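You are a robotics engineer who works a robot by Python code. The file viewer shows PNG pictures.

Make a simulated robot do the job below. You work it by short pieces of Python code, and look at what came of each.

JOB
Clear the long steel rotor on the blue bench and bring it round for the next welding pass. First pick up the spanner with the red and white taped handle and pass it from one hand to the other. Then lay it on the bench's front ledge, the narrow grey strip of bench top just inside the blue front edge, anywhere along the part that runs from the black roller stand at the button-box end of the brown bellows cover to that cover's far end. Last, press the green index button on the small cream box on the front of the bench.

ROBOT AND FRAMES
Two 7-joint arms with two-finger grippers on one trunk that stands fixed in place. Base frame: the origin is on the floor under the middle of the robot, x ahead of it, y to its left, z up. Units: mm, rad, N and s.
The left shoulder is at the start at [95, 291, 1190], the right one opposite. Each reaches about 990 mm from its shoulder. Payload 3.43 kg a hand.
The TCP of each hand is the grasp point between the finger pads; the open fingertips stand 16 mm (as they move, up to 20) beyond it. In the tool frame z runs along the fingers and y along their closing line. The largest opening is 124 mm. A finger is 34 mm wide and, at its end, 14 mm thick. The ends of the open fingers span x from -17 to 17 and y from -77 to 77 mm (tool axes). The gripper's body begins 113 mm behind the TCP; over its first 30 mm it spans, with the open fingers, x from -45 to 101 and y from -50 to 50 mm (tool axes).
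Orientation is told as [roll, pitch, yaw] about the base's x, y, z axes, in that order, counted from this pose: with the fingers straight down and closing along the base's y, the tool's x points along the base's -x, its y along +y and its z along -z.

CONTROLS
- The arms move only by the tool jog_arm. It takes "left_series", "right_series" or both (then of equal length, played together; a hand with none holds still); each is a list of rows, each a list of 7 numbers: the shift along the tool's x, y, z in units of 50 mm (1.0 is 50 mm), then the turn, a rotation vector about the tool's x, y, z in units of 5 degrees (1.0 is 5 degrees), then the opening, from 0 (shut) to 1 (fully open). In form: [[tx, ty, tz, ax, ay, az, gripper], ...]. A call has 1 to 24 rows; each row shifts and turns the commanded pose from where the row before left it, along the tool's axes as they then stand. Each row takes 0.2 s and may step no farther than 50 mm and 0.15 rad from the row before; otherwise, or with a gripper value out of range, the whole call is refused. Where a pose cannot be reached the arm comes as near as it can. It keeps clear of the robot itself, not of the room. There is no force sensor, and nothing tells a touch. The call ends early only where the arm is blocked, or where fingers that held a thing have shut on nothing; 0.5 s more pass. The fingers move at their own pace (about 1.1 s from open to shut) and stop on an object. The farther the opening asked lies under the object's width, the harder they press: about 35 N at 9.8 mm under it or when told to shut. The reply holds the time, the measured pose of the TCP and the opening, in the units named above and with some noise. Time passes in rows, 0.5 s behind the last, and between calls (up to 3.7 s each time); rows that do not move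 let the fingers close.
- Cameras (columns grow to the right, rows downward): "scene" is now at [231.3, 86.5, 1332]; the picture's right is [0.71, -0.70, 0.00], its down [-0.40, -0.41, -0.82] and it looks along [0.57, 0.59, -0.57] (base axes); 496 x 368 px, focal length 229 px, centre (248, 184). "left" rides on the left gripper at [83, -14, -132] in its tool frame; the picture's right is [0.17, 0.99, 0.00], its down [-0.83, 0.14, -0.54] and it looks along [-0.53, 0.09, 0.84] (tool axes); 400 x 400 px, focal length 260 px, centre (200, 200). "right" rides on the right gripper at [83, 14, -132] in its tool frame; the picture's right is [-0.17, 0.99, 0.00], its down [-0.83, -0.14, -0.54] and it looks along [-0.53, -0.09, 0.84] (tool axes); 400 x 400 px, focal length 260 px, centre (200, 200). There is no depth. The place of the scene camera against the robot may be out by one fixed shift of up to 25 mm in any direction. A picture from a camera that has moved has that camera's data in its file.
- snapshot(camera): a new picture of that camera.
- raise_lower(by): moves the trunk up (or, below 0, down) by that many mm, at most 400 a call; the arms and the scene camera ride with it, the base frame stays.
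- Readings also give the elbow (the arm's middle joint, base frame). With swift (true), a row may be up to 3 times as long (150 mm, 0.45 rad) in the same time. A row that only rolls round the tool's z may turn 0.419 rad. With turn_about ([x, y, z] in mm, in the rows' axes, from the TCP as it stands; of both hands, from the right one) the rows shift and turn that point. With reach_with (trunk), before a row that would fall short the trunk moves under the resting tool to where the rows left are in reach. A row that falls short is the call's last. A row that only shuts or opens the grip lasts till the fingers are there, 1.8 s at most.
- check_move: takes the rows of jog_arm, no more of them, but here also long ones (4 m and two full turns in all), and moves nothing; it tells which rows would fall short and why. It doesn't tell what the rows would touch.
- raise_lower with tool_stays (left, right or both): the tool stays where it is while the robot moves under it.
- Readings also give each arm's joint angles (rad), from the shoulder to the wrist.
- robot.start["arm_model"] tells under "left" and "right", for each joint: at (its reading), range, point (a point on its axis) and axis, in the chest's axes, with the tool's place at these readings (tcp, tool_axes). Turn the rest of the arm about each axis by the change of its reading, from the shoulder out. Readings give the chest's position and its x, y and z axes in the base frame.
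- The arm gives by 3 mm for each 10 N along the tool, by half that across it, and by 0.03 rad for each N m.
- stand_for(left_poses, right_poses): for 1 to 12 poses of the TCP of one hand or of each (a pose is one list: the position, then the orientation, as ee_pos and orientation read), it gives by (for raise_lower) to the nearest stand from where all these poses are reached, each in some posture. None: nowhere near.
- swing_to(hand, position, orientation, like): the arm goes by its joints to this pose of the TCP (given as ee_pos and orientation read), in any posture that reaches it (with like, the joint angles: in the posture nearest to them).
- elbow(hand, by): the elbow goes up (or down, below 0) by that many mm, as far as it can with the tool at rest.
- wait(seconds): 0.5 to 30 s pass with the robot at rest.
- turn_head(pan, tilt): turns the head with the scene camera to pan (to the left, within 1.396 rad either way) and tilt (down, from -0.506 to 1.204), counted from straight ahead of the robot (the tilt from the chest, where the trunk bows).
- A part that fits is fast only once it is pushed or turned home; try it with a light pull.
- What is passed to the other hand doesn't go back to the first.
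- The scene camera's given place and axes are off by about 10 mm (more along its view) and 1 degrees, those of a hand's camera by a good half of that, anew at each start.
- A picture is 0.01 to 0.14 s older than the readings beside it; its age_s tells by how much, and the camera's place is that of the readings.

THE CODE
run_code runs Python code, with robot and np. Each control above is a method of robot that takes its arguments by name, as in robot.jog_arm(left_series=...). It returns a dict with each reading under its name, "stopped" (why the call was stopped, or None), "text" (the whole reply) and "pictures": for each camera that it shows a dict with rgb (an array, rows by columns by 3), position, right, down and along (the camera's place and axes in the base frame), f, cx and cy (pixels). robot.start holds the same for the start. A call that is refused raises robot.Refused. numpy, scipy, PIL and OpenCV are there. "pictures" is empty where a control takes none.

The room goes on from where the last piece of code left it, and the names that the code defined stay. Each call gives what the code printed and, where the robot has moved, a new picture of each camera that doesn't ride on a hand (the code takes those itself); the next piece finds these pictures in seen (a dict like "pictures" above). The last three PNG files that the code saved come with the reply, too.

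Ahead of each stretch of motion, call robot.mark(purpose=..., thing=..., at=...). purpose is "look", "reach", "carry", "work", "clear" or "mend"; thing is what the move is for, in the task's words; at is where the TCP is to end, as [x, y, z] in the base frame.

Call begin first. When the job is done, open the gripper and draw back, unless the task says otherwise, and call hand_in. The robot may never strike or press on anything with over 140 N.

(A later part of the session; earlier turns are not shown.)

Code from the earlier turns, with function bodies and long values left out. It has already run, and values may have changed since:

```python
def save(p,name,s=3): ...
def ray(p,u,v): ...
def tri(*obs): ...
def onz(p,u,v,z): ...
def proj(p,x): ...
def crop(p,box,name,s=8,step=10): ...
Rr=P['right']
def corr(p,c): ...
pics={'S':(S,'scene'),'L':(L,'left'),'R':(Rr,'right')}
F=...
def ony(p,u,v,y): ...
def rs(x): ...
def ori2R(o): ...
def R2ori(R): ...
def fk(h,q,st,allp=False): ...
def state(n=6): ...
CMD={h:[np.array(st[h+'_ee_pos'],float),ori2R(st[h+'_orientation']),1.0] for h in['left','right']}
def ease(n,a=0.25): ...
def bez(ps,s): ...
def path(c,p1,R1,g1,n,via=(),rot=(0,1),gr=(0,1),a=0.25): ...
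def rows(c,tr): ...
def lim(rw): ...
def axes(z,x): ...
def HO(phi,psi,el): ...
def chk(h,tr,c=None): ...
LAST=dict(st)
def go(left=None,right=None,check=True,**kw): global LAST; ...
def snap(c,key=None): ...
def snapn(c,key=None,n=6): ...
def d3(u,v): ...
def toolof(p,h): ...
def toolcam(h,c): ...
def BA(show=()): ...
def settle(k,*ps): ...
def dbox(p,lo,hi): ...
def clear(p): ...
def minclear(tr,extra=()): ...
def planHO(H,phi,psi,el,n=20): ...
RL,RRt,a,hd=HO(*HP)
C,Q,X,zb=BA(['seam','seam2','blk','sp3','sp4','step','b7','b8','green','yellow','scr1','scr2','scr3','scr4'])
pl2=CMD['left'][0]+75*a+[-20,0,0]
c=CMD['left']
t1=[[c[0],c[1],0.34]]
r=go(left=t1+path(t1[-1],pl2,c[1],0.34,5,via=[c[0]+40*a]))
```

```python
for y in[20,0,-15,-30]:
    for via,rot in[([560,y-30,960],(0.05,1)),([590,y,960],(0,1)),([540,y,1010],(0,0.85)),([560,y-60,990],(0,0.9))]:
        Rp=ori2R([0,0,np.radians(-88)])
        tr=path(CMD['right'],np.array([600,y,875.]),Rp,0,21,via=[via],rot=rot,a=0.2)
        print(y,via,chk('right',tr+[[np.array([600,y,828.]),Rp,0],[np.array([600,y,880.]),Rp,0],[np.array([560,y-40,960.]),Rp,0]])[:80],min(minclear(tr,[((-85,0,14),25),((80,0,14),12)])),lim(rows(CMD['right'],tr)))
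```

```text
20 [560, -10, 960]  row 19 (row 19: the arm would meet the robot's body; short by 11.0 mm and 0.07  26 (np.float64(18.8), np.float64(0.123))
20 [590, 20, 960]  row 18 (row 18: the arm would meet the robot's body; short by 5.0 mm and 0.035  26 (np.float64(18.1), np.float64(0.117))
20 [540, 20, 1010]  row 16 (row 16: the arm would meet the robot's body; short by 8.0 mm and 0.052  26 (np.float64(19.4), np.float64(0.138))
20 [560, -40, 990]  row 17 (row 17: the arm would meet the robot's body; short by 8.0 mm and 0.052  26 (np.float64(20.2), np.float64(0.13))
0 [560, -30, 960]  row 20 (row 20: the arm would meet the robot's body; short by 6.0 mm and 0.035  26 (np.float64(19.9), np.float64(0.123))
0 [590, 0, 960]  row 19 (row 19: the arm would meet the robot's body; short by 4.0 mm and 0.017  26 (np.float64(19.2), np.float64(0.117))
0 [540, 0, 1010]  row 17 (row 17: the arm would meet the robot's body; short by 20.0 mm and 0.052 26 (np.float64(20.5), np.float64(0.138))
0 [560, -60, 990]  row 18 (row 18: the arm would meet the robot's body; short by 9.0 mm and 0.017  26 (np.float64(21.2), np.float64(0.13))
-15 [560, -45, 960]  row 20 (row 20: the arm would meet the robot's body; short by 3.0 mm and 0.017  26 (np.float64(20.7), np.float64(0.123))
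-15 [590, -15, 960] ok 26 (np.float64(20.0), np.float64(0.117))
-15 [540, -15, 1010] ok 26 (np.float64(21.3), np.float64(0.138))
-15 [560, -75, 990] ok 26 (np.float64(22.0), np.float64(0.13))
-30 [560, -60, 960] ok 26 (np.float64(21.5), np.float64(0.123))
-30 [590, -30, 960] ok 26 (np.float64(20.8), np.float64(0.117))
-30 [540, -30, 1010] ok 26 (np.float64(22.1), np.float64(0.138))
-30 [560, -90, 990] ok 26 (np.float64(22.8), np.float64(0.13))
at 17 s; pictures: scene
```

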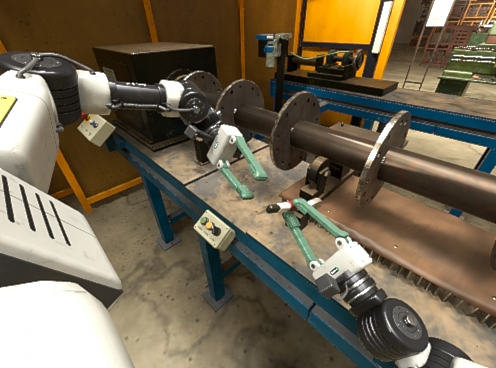

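```python
Rp=ori2R([0,0,np.radians(-89)]);pp=np.array([598,-30,832.])
robot.mark(purpose='carry',thing="spanner, to the bench's front ledge",at=pp.tolist())
tr=path(CMD['right'],pp+[-2,0,40],Rp,0,21,via=[[560,-40,965]],rot=(0.03,0.95),a=0.2)
print(minclear(tr,[((-85,0,14),25),((80,0,14),12)]))
r=go(right=tr)
if r:
    save(snapn('right','R9',2),'right.png',3);save(snapn('scene','S9',2),'scene.png',3);save(snapn('left','L9',2),'left.png',3)
```

```text
[27, 65, 42, 107, 52, 48, 23, 36]
right 21 (np.float64(21.2), np.float64(0.128))
right err [ 2.  -0.1 -0.4] [ 0.1 -0.1  0. ]
stopped: None
t: 21.6
left_ee_pos: [507.3, 371.7, 1042.5]
left_orientation: [-1.284, 0.422, -0.125]
left_width: 41.6
left_joint angles: [-0.56, 1.958, 0.895, 1.511, -0.768, 1.468, 2.55]
left_elbow: [256.1, 637.6, 1240.6]
right_ee_pos: [598.0, -30.1, 871.6]
right_orientation: [0.002, 0.001, -1.553]
right_width: 22.8
right_joint angles: [2.536, -0.035, -2.18, 1.47, -0.983, 0.435, -1.642]
right_elbow: [457.7, -252.8, 1312.8]
right joints allow a turn about the tool's z of: [4.887, 0.0]
trunk travel left (down, up): [-343.0, 248.0]
chest position: [78.1, -0.6, 1200.2]
chest axes: [[0.8318, 0.0, -0.5551], [0.0, 1.0, 0.0], [0.5551, 0.0, 0.8318]]
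head pan, tilt: [0.796, 0.607]
at 22 s; pictures: scene, right.png, scene.png, left.png
```

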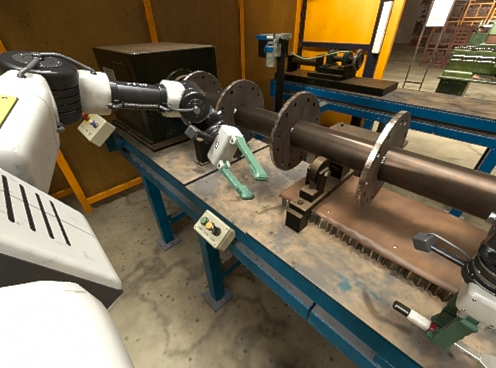

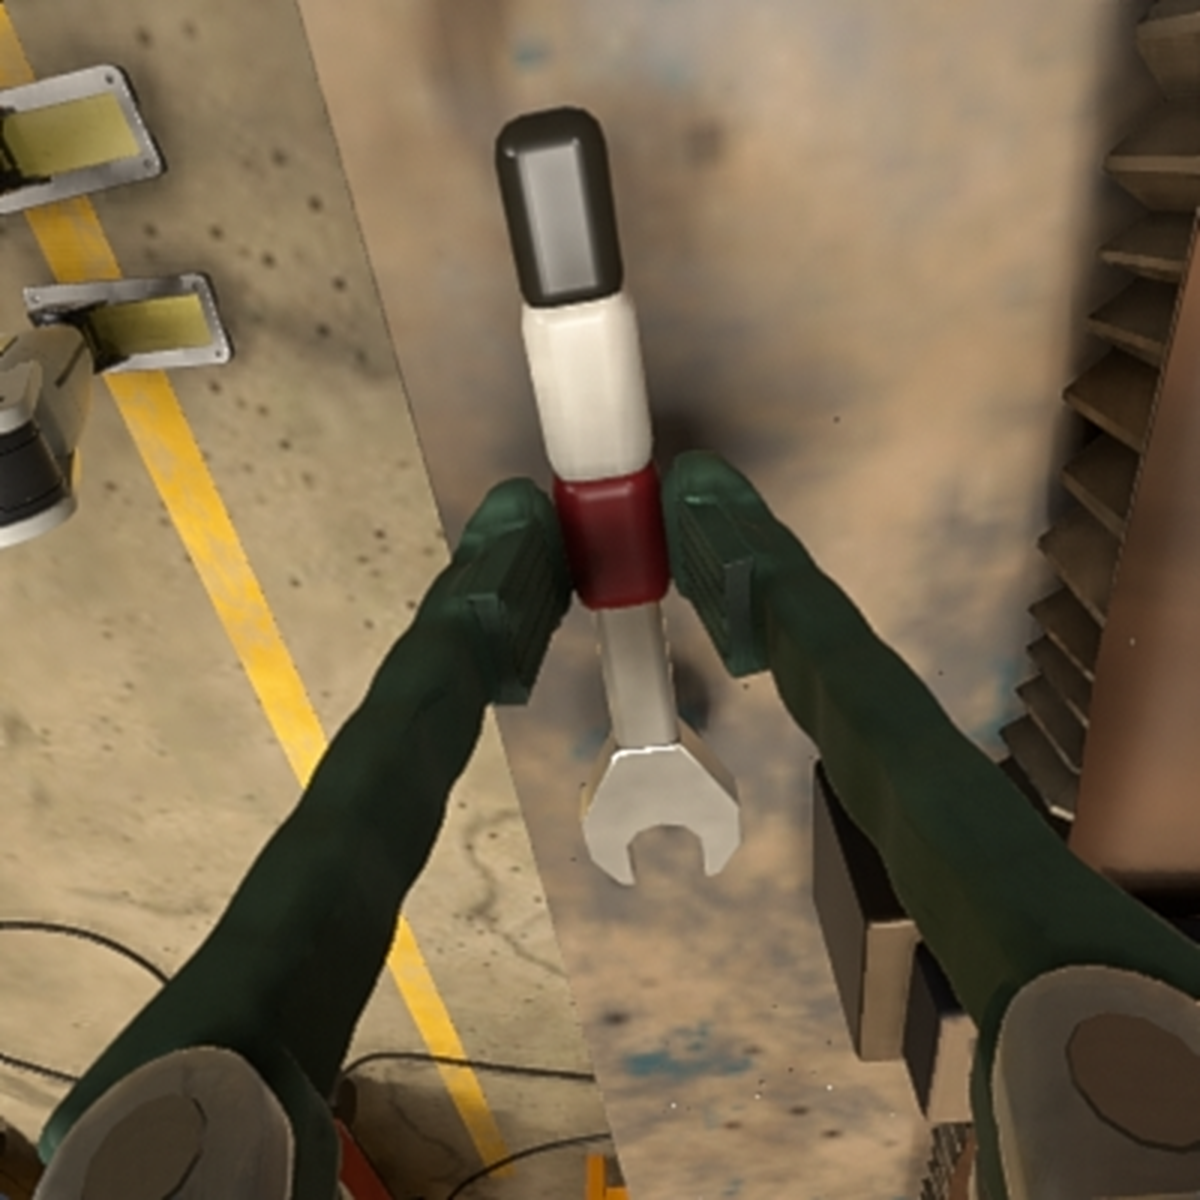

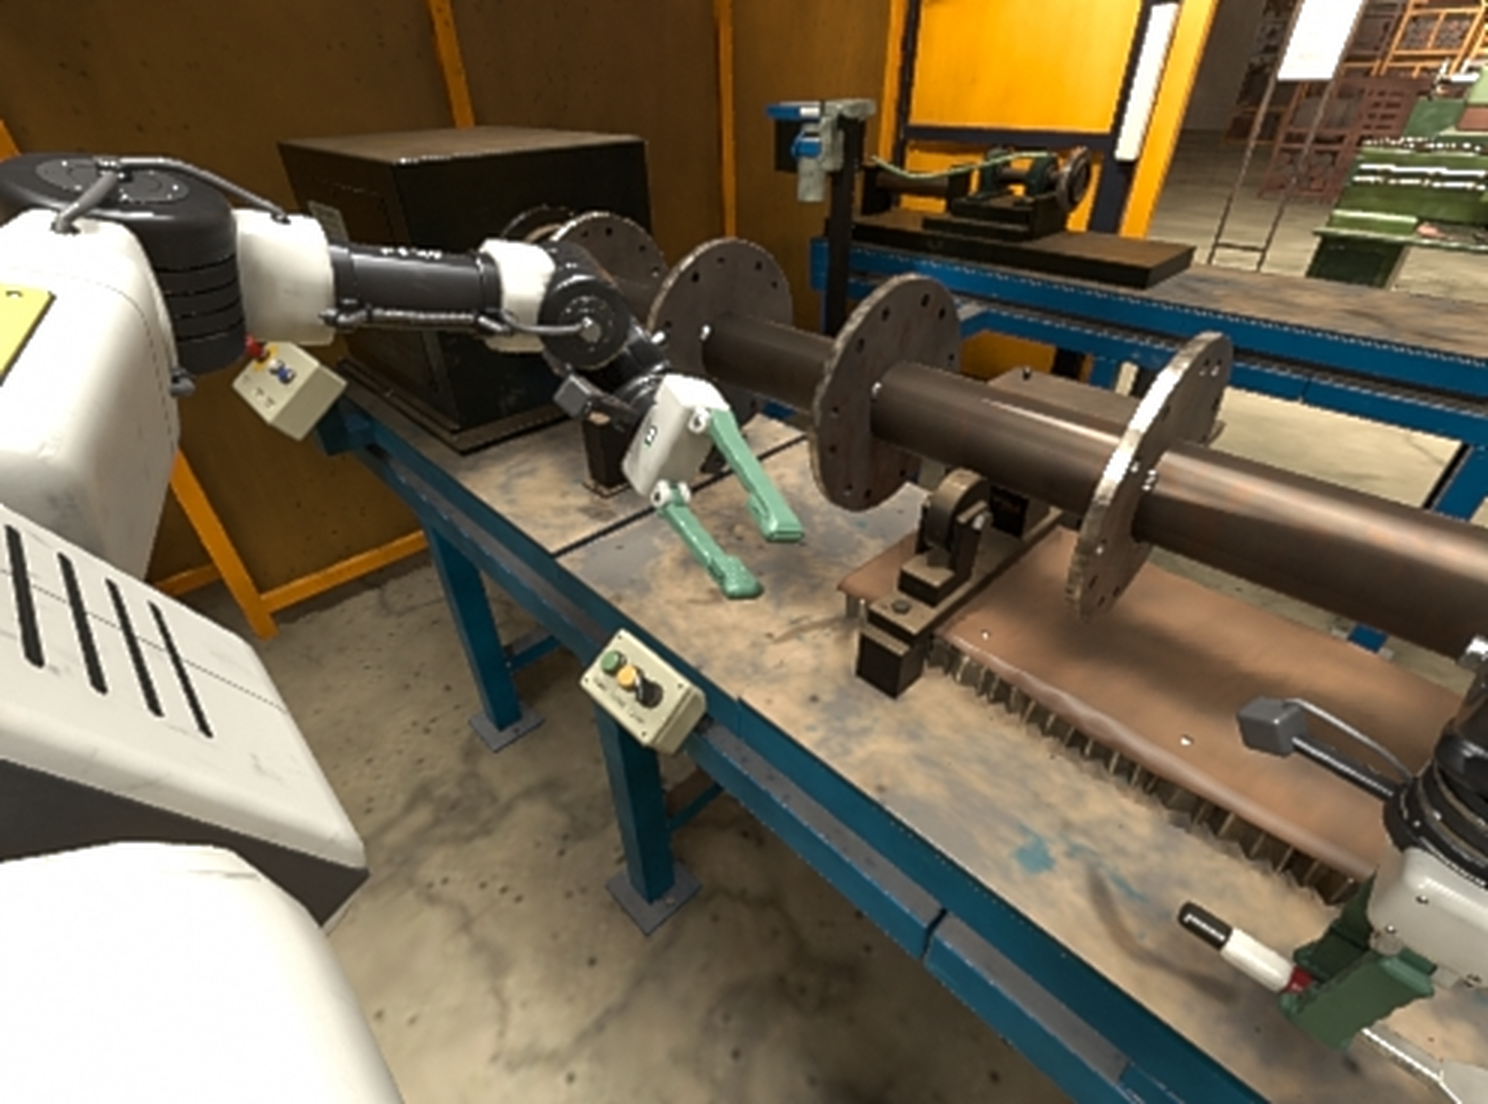

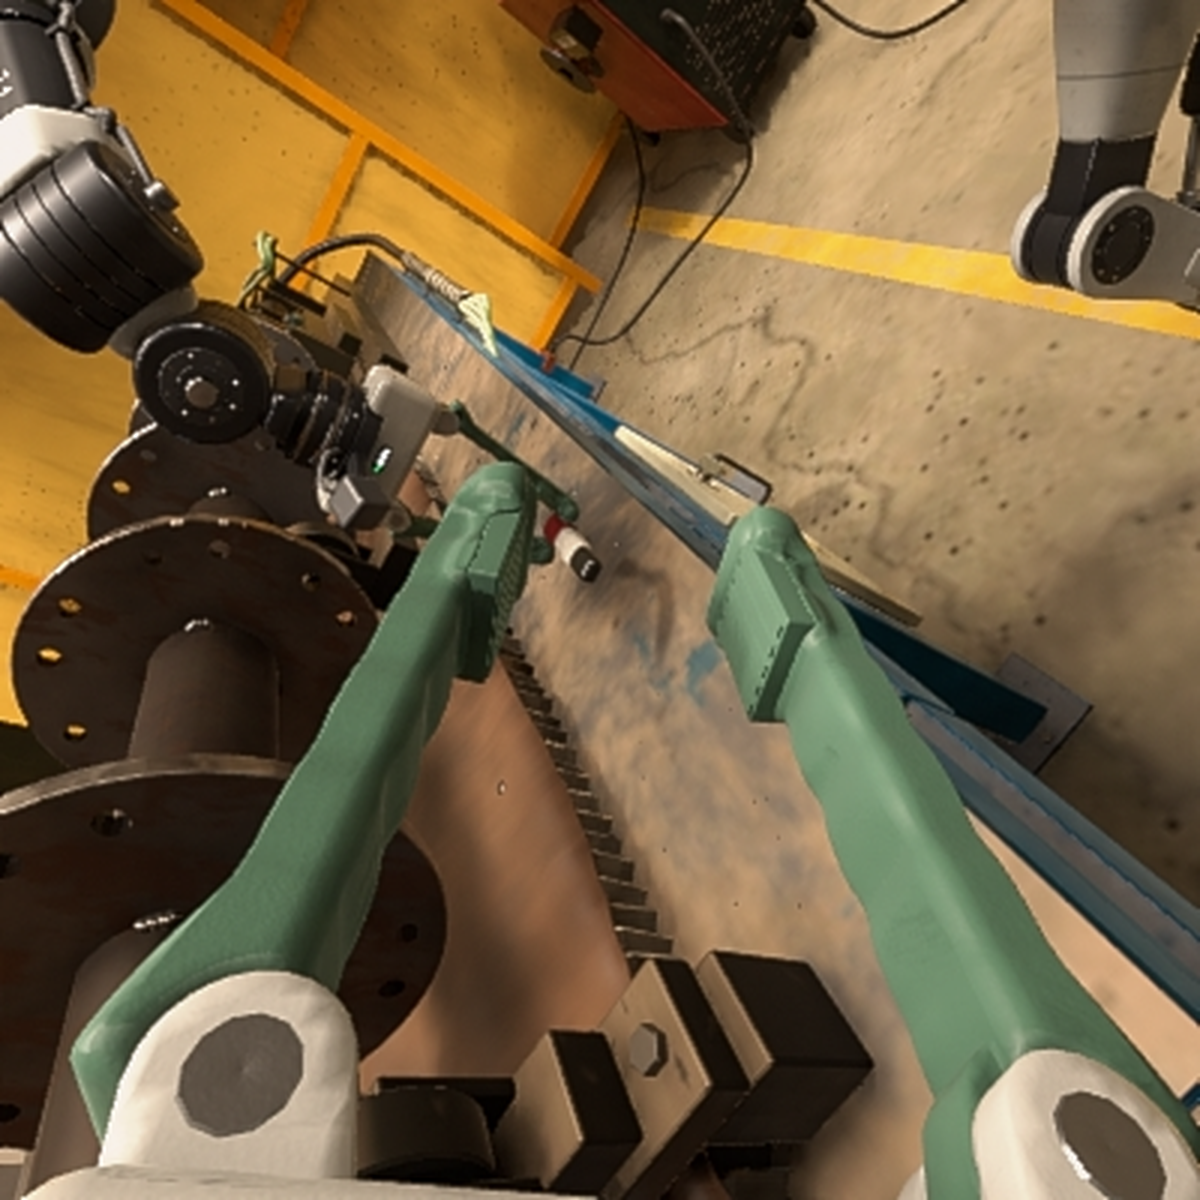

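```python
q9=corr(pics['R9'][0],C['right'])
for a_,b_ in[((199,238),(703,143)),((125.6,261),(836.5,419)),((47.5,233.3),(615,1018)),((51.4,224.5),(581,1001))]:
    print(tri((Q['R'],*a_),(q9,*d3(*b_))))
print('edge',onz(q9,298/3,0,812),onz(q9,445/3,530/3,812),onz(q9,595/3,1075/3,812))
print('stand2',onz(q9,813/3,760/3,812),onz(q9,813/3,895/3,812),'bellows',onz(q9,1064/3,392/3,812))
print(toolof(pics['R9'][0],'right')[0])
```

```text
(array([626.2,  38.7, 807.6]), [0.4, 0.4])
(array([650. , -59.6, 813.4]), [32.0, 32.0])
(array([ 564.9, -187.7,  851.3]), [19.6, 19.6])
(array([ 554.1, -179.4,  847.9]), [21.4, 21.4])
edge [548.2  75.3 812. ] [547.7 -43.4 812. ] [ 545.8 -339.6  812. ]
stand2 [ 649.2 -146.2  812. ] [ 649.3 -218.2  812. ] bellows [711.6 -27.8 812. ]
[596.30680692 -30.03932388 872.42531356]
at 22 s; pictures: none, as the robot has not moved
```

```python
for uv in[(125.6,261),(160,222),(134.3,235.3),(47.5,233.3),(51.4,224.5)]:
    w=onz(Q['R'],*uv,810);print(uv,w,(proj(q9,w)*3).round())
for uv in[(836.5,419),(694,712),(573,859)]:
    w=onz(q9,*d3(*uv),810);print(uv,w,proj(Q['R'],w).round(1),proj(Q['S'],w).round(1))
print(tri((Q['R'],134.3,235.3),(q9,*d3(694,712)),(Q['S'],450,354.6)))
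print(tri((Q['R'],199,238),(q9,*d3(703,143)),(Q['S'],396,306.8)))
print(tri((q9,*d3(836.5,419)),(Q['S'],477,346.4)))
crop(Rr,(100,190,260,300),'a.png',7)
```

```text
(125.6, 261) [655.1 -96.6 810. ] [831. 636.]
(160, 222) [581.7 -16.5 810. ] [548. 418.]
(134.3, 235.3) [601.4 -64.4 810. ] [645. 567.]
(47.5, 233.3) [ 574.6 -201.8  810. ] [616. 881.]
(51.4, 224.5) [ 558.8 -187.2  810. ] [570. 860.]
(836.5, 419) [655.6 -27.5 810. ] [164.2 256.5] [434.1 319.2]
(694, 712) [ 611.1 -121.1  810. ] [103.2 244. ] [489.6 377.6]
(573, 859) [ 560.2 -186.8  810. ] [ 52.1 225.2] [543.7 448.2]
(array([597.5, -68.6, 832.8]), [15.5, 27.6, 12.2])
(array([626.1,  38.5, 809. ]), [0.9, 0.7, 1.1])
(array([670.3, -75.1, 777.2]), [32.5, 32.5])
at 22 s; pictures: a.png
```

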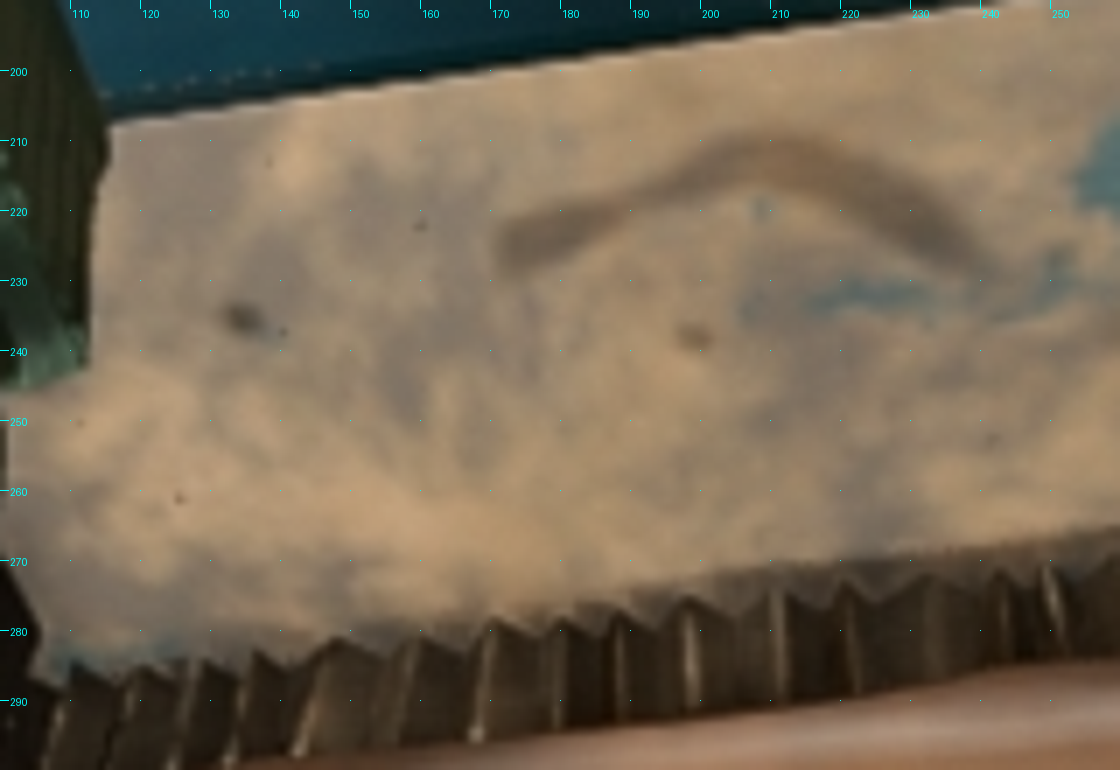

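```python
pp=np.array([597,-30,828.])
robot.mark(purpose='carry',thing="spanner, to the bench's front ledge",at=pp.tolist())
c=CMD['right']
r=go(right=[[c[0]+(pp-c[0])*s,Rp,0] for s in(0.25,0.6,0.83,0.94,1)])
if r:
    save(snapn('right','R10',2),'right.png',3);crop(snapn('left','L10',2),(160,140,260,240),'a.png',8);print(toolof(pics['R10'][0],'right')[0])
```

```text
right 5 (np.float64(15.4), np.float64(0.0))
right err [-0.6  0.3  8.4] [ 0.2 -0.2  0. ]
stopped: None
t: 23.1
left_ee_pos: [507.2, 371.3, 1041.9]
left_orientation: [-1.284, 0.42, -0.126]
left_width: 41.6
left_joint angles: [-0.571, 1.96, 0.895, 1.508, -0.763, 1.468, 2.546]
left_elbow: [259.9, 637.8, 1243.7]
right_ee_pos: [596.4, -29.7, 836.4]
right_orientation: [0.004, 0.003, -1.553]
right_width: 22.8
right_joint angles: [2.436, -0.03, -2.157, 1.431, -1.012, 0.356, -1.681]
right_elbow: [466.4, -255.0, 1283.1]
right joints allow a turn about the tool's z of: [4.887, 0.0]
trunk travel left (down, up): [-343.0, 248.0]
chest position: [76.1, 0.0, 1204.0]
chest axes: [[0.8337, 0.0001, -0.5522], [0.0, 1.0, 0.0002], [0.5522, -0.0001, 0.8337]]
head pan, tilt: [0.796, 0.607]
[596.50034816 -29.7977752  836.60091169]
at 23 s; pictures: scene, right.png, a.png
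```

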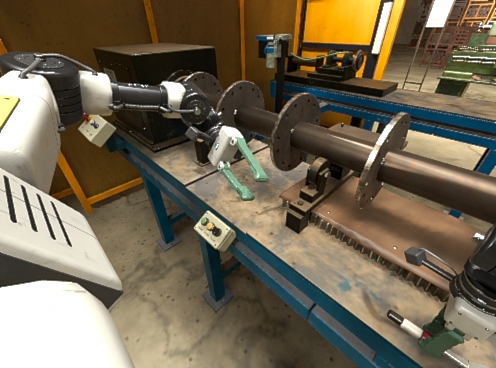

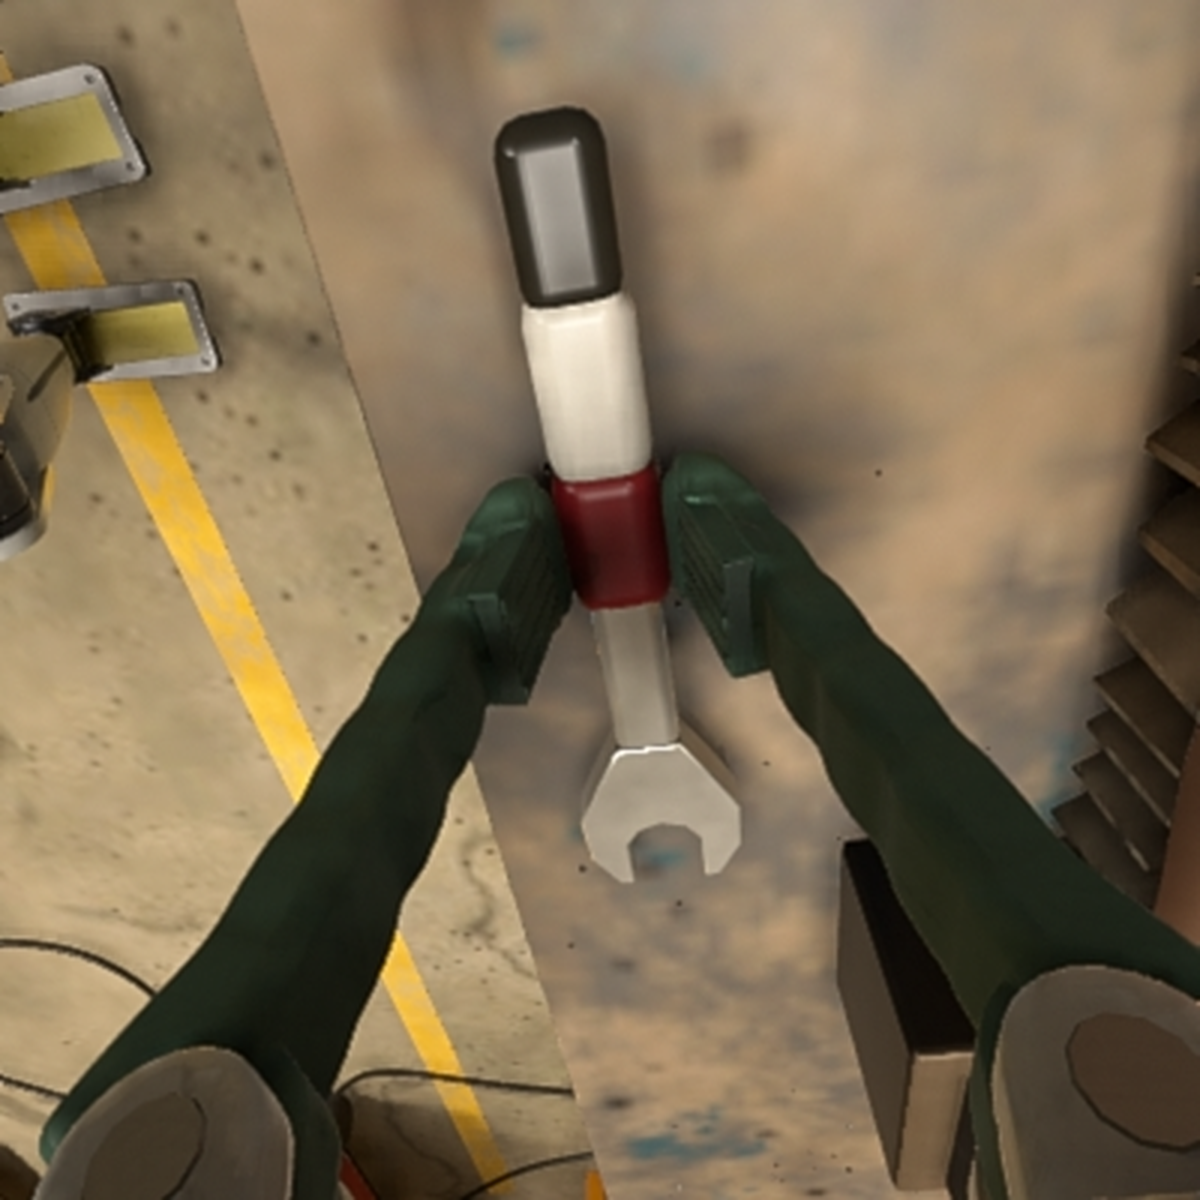

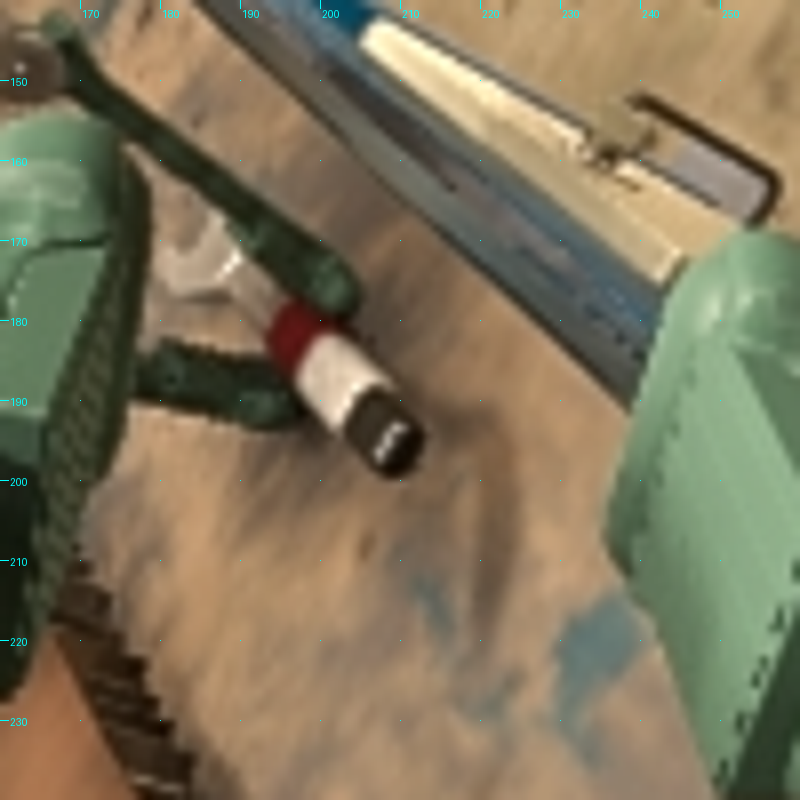

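```python
q10=corr(pics['R10'][0],C['right'])
for a_,b_ in[((836.5,419),(878.5,472.5)),((573,859),(571,944)),((813,760),(843,843)),((615,1018),(617,1102)),((1064,392),(1146,441))]:
    print(tri((q9,*d3(*a_)),(q10,*d3(*b_))))
print(tri((Q['R'],51.4,224.5),(q10,*d3(571,944))),tri((Q['R'],199,238),(q10,*d3(726,150))))
pts=fk('right',LAST['right_joint angles'],LAST,True)[2];print(pts.round(),[round(clear(p)) for p in pts[3:]])
save(pics['L10'][0],'left.png',3)
```

```text
(array([656.3, -27.9, 808.6]), [0.3, 0.3])
(array([ 559.1, -193.7,  804.3]), [0.3, 0.3])
(array([ 650.3, -148.4,  809.7]), [0.6, 0.6])
(array([ 560.1, -308.1,  803. ]), [0.2, 0.2])
(array([713.9, -29.1, 808.1]), [0.3, 0.3])
(array([ 560.3, -189.2,  807.5]), [0.1, 0.1]) (array([626.8,  38.8, 806.8]), [0.7, 0.7])
[[  93. -216. 1193.]
 [  93. -291. 1193.]
 [ 204. -288. 1225.]
 [ 467. -253. 1282.]
 [ 568.  -28. 1157.]
 [ 596.  -30. 1082.]
 [ 596.  -30. 1027.]] [309, 153, 101, 95]
at 23 s; pictures: left.png
```

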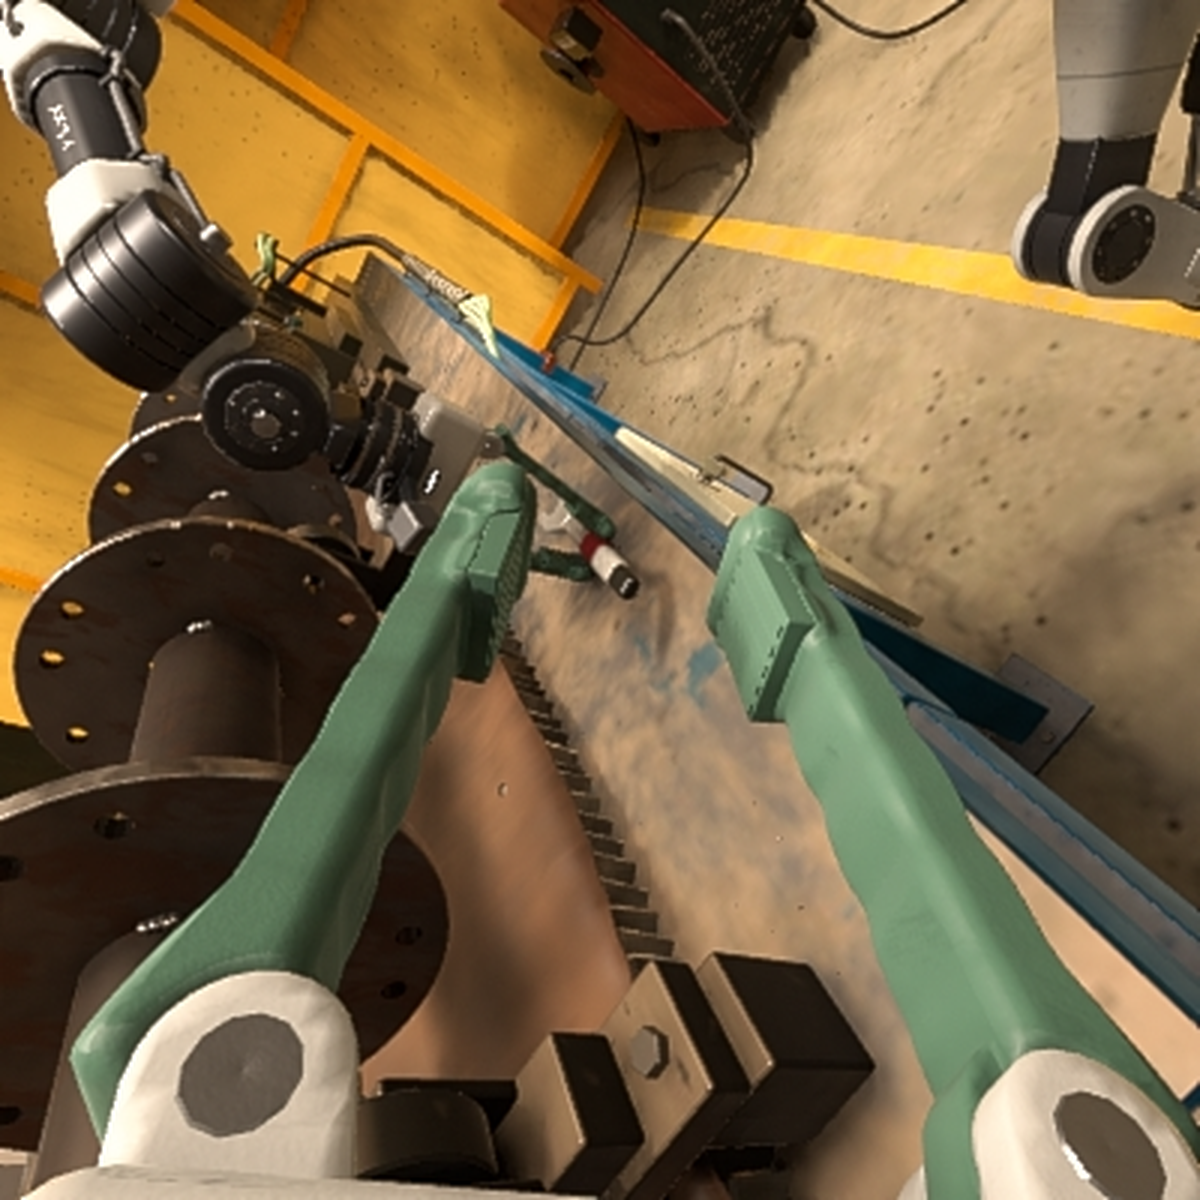

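```python
crop(snapn('scene','S10',3),(370,280,470,368),'a.png',10)
crop(pics['L10'][0],(175,160,245,230),'b.png',12)
crop(pics['R10'][0],(150,20,270,140),'c.png',7)
```

```text
at 23 s; pictures: a.png, b.png, c.png
```

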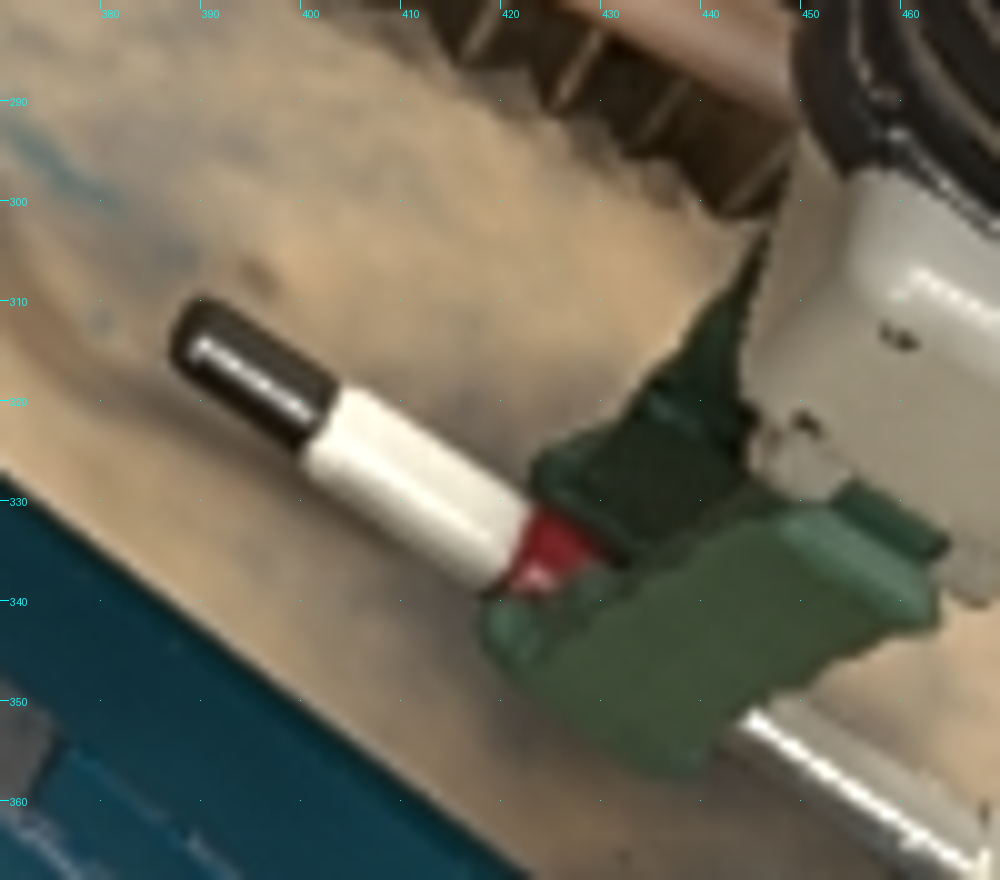

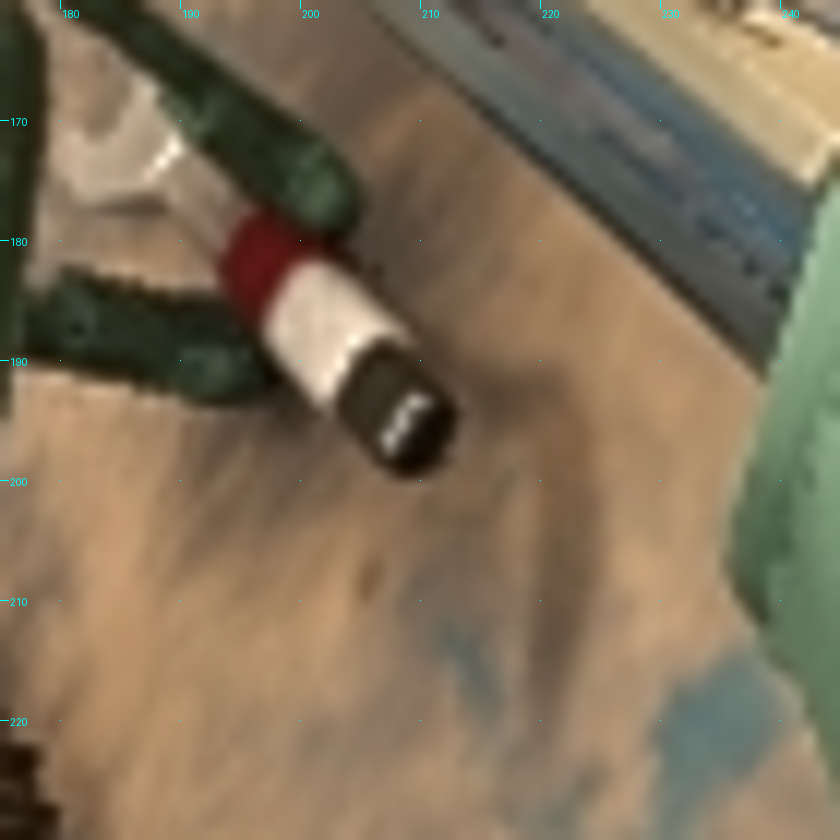

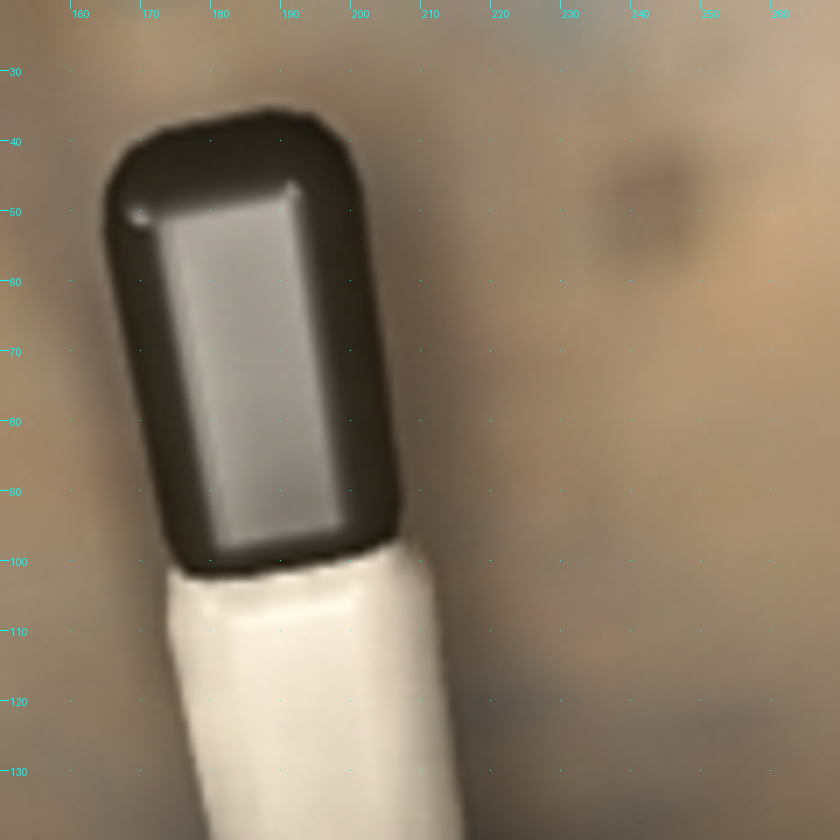

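```python
s10=corr(pics['S10'][0],C['scene']);l10=corr(pics['L10'][0],C['left'])
ob={'stain':[(q10,243,49),(l10,205.7,208),(s10,395.8,307.4)],'tail':[(q10,181.5,48.5),(l10,208.6,195),(s10,390.6,313.6)],'bw':[(q10,191,101),(l10,204.4,190.6),(s10,402.8,321.8)]}
for k,o in ob.items():print(k,tri(*o),tri(o[0],o[1]),tri(o[0],o[2]))
print(toolof(snap('right'),'right')[0])
```

```text
stain (array([625.3,  38.7, 811.9]), [2.0, 1.0, 1.2]) (array([625.3,  39.9, 813.2]), [1.3, 1.3]) (array([627.2,  38.7, 808.4]), [1.2, 1.2])
tail (array([593.7,  43.2, 826. ]), [2.9, 1.5, 1.9]) (array([594. ,  44.9, 828. ]), [1.8, 1.8]) (array([595.3,  43.4, 821.7]), [1.8, 1.8])
bw (array([594.5,  19.2, 825.7]), [2.5, 1.6, 1.5]) (array([594.8,  20.9, 827.9]), [1.6, 1.6]) (array([596.,  19., 821.]), [1.1, 1.1])
[596.50034816 -29.7977752  836.60091169]
at 23 s; pictures: none, as the robot has not moved
```

```python
c=CMD['right'];pe=np.array([530,-75,950.])
robot.mark(purpose='clear',thing="spanner on the front ledge",at=pe.tolist())
t1=[[c[0]+[0,0,8],Rp,0.17],[c[0]+[0,0,8],Rp,0.36]]
r=go(right=t1+path(t1[-1],pe,Rp,0.6,7,via=[c[0]+[0,0,90]],gr=(0.2,1)))
if r:
    save(snapn('right','R11',2),'right.png',2);save(snapn('left','L11',2),'left.png',2)
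    crop(pics['L4'][0],(320,0,400,110),'a.png',10)
```

```text
right 9 (np.float64(28.3), np.float64(0.0))
right err [-0.7 -2.7  1.8] [-0.1 -0.1 -0.1]
stopped: None
t: 26.0
left_ee_pos: [507.0, 371.7, 1043.2]
left_orientation: [-1.285, 0.421, -0.126]
left_width: 41.6
left_joint angles: [-0.564, 1.96, 0.895, 1.511, -0.766, 1.466, 2.548]
left_elbow: [258.1, 639.6, 1240.2]
right_ee_pos: [529.3, -77.7, 951.8]
right_orientation: [0.002, -0.001, -1.555]
right_width: 72.1
right_joint angles: [2.679, 0.176, -2.018, 1.827, -1.107, 0.41, -1.529]
right_elbow: [434.7, -329.7, 1371.7]
right joints allow a turn about the tool's z of: [4.538, -1.571]
trunk travel left (down, up): [-343.0, 248.0]
chest position: [78.2, 0.2, 1202.1]
chest axes: [[0.8323, 0.0, -0.5543], [0.0, 1.0, 0.0], [0.5543, 0.0, 0.8323]]
head pan, tilt: [0.796, 0.607]
at 26 s; pictures: scene, right.png, left.png, a.png
```

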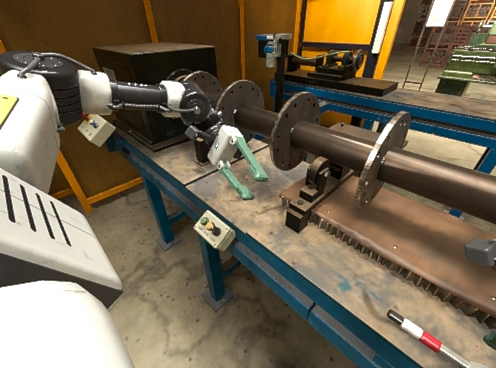

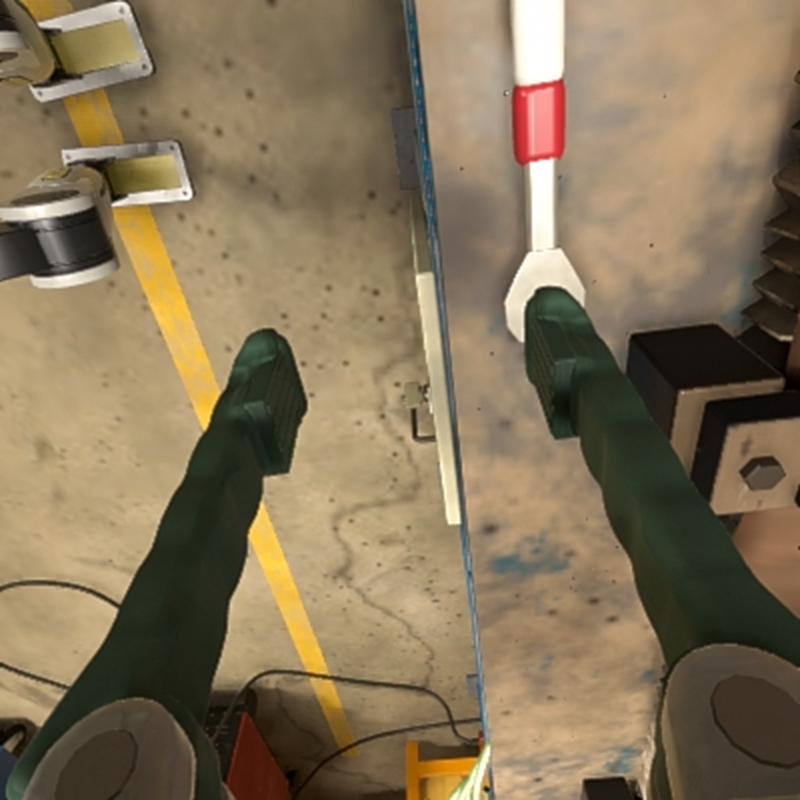

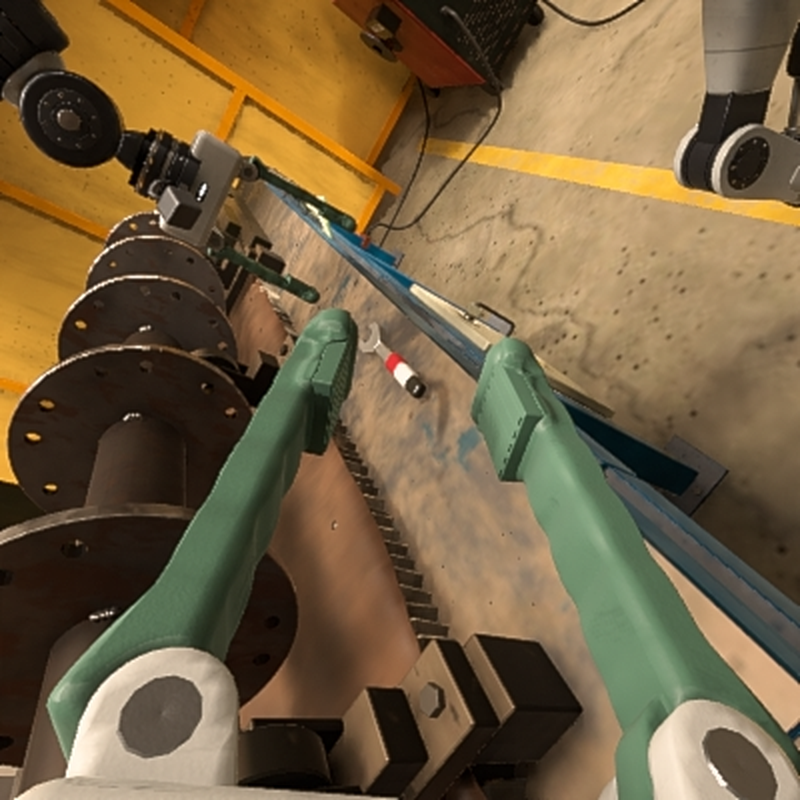

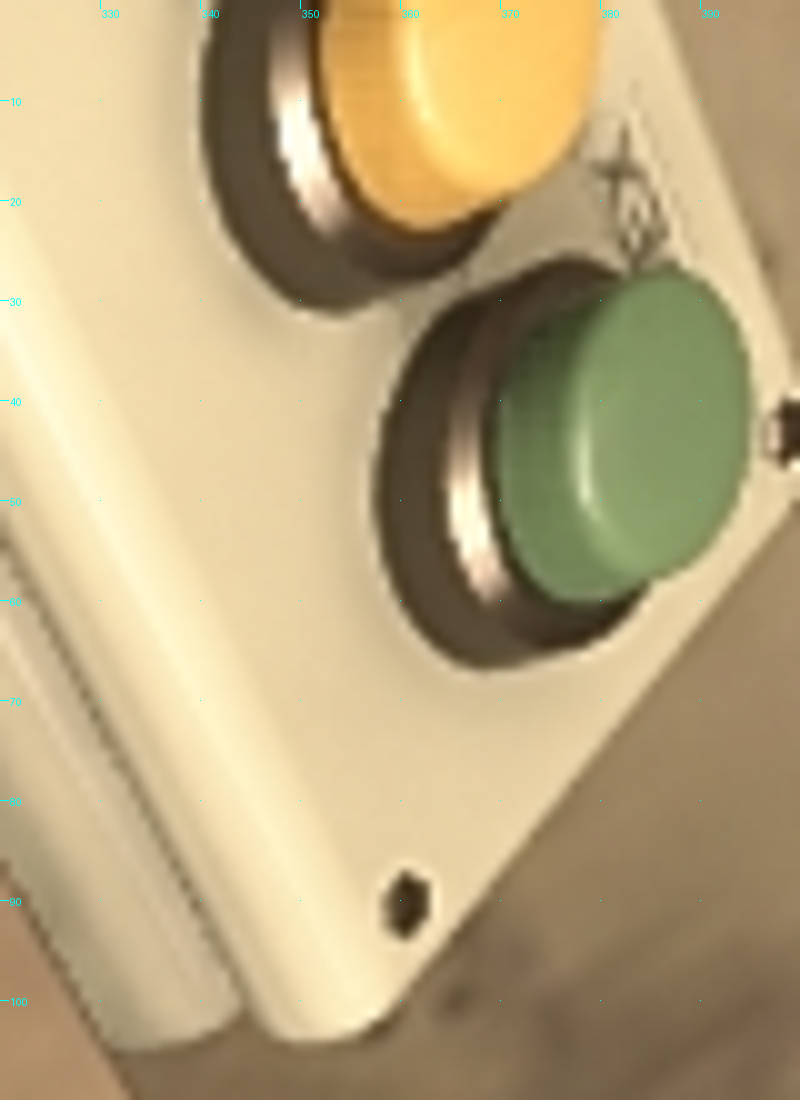

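```python
nb=np.array([-0.53,0,0.848]);nb/=np.linalg.norm(nb);B=np.array([493,590.5,788.5]);Rb=axes(-nb,[-1,0,0])
tr=path(CMD['left'],B+88*nb,Rb,0,15,via=[[440,570,960]],rot=(0,0.92),gr=(0,0.7))
print(minclear(tr),chk('left',tr+[[B+8*nb,Rb,0]]))
robot.mark(purpose='reach',thing='green index button',at=(B+19*nb).round(1).tolist())
r=go(left=tr)
if r:
    save(snapn('left','L12',2),'left.png',3);save(snapn('scene','S12',4),'scene.png',3)
```

```text
[35, 77, 102, 176, 117, 119] ok
left 15 (np.float64(26.7), np.float64(0.153))
Traceback (most recent call last):
  File "code38", line 6, in <module>
    r=go(left=tr)
  File "code12", line 13, in go
    r=robot.jog_arm(**a,**kw);LAST=r
Refused: row 5 steps farther than a row can; nothing moved
at 26 s; pictures: scene
```

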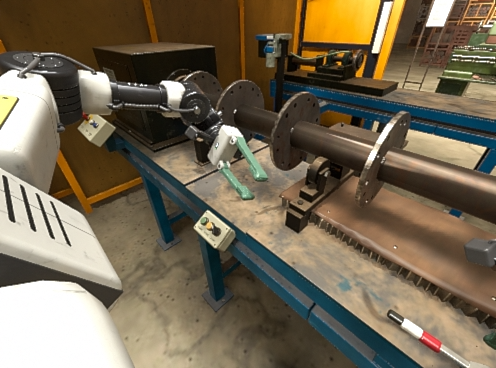

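```python
tr=path(CMD['left'],B+88*nb,Rb,0,17,via=[[440,570,960]],rot=(0,0.94),gr=(0,0.7))
r=go(left=tr)
if r:
    save(snapn('left','L12',2),'left.png',3);save(snapn('scene','S12',4),'scene.png',3)
```

```text
left 17 (np.float64(23.6), np.float64(0.132))
left err [ 1.2  2.1 -0.4] [ 0.1  0.  -0.2]
stopped: None
t: 30.4
left_ee_pos: [447.6, 592.6, 862.7]
left_orientation: [0.002, -0.558, -0.004]
left_width: 0.0
left_joint angles: [-0.4, 1.201, 1.018, 2.169, -1.126, -0.297, 1.731]
left_elbow: [8.3, 657.4, 1112.7]
right_ee_pos: [529.3, -77.7, 951.9]
right_orientation: [0.002, -0.001, -1.555]
right_width: 72.1
right_joint angles: [2.679, 0.178, -2.012, 1.827, -1.114, 0.41, -1.529]
right_elbow: [437.3, -332.8, 1368.4]
left joints allow a turn about the tool's z of: [4.712, -1.222]
trunk travel left (down, up): [-343.0, 248.0]
chest position: [77.5, 0.1, 1200.8]
chest axes: [[0.8317, 0.0, -0.5552], [-0.0001, 1.0, 0.0], [0.5552, 0.0001, 0.8317]]
head pan, tilt: [0.796, 0.607]
at 30 s; pictures: scene, left.png, scene.png
```

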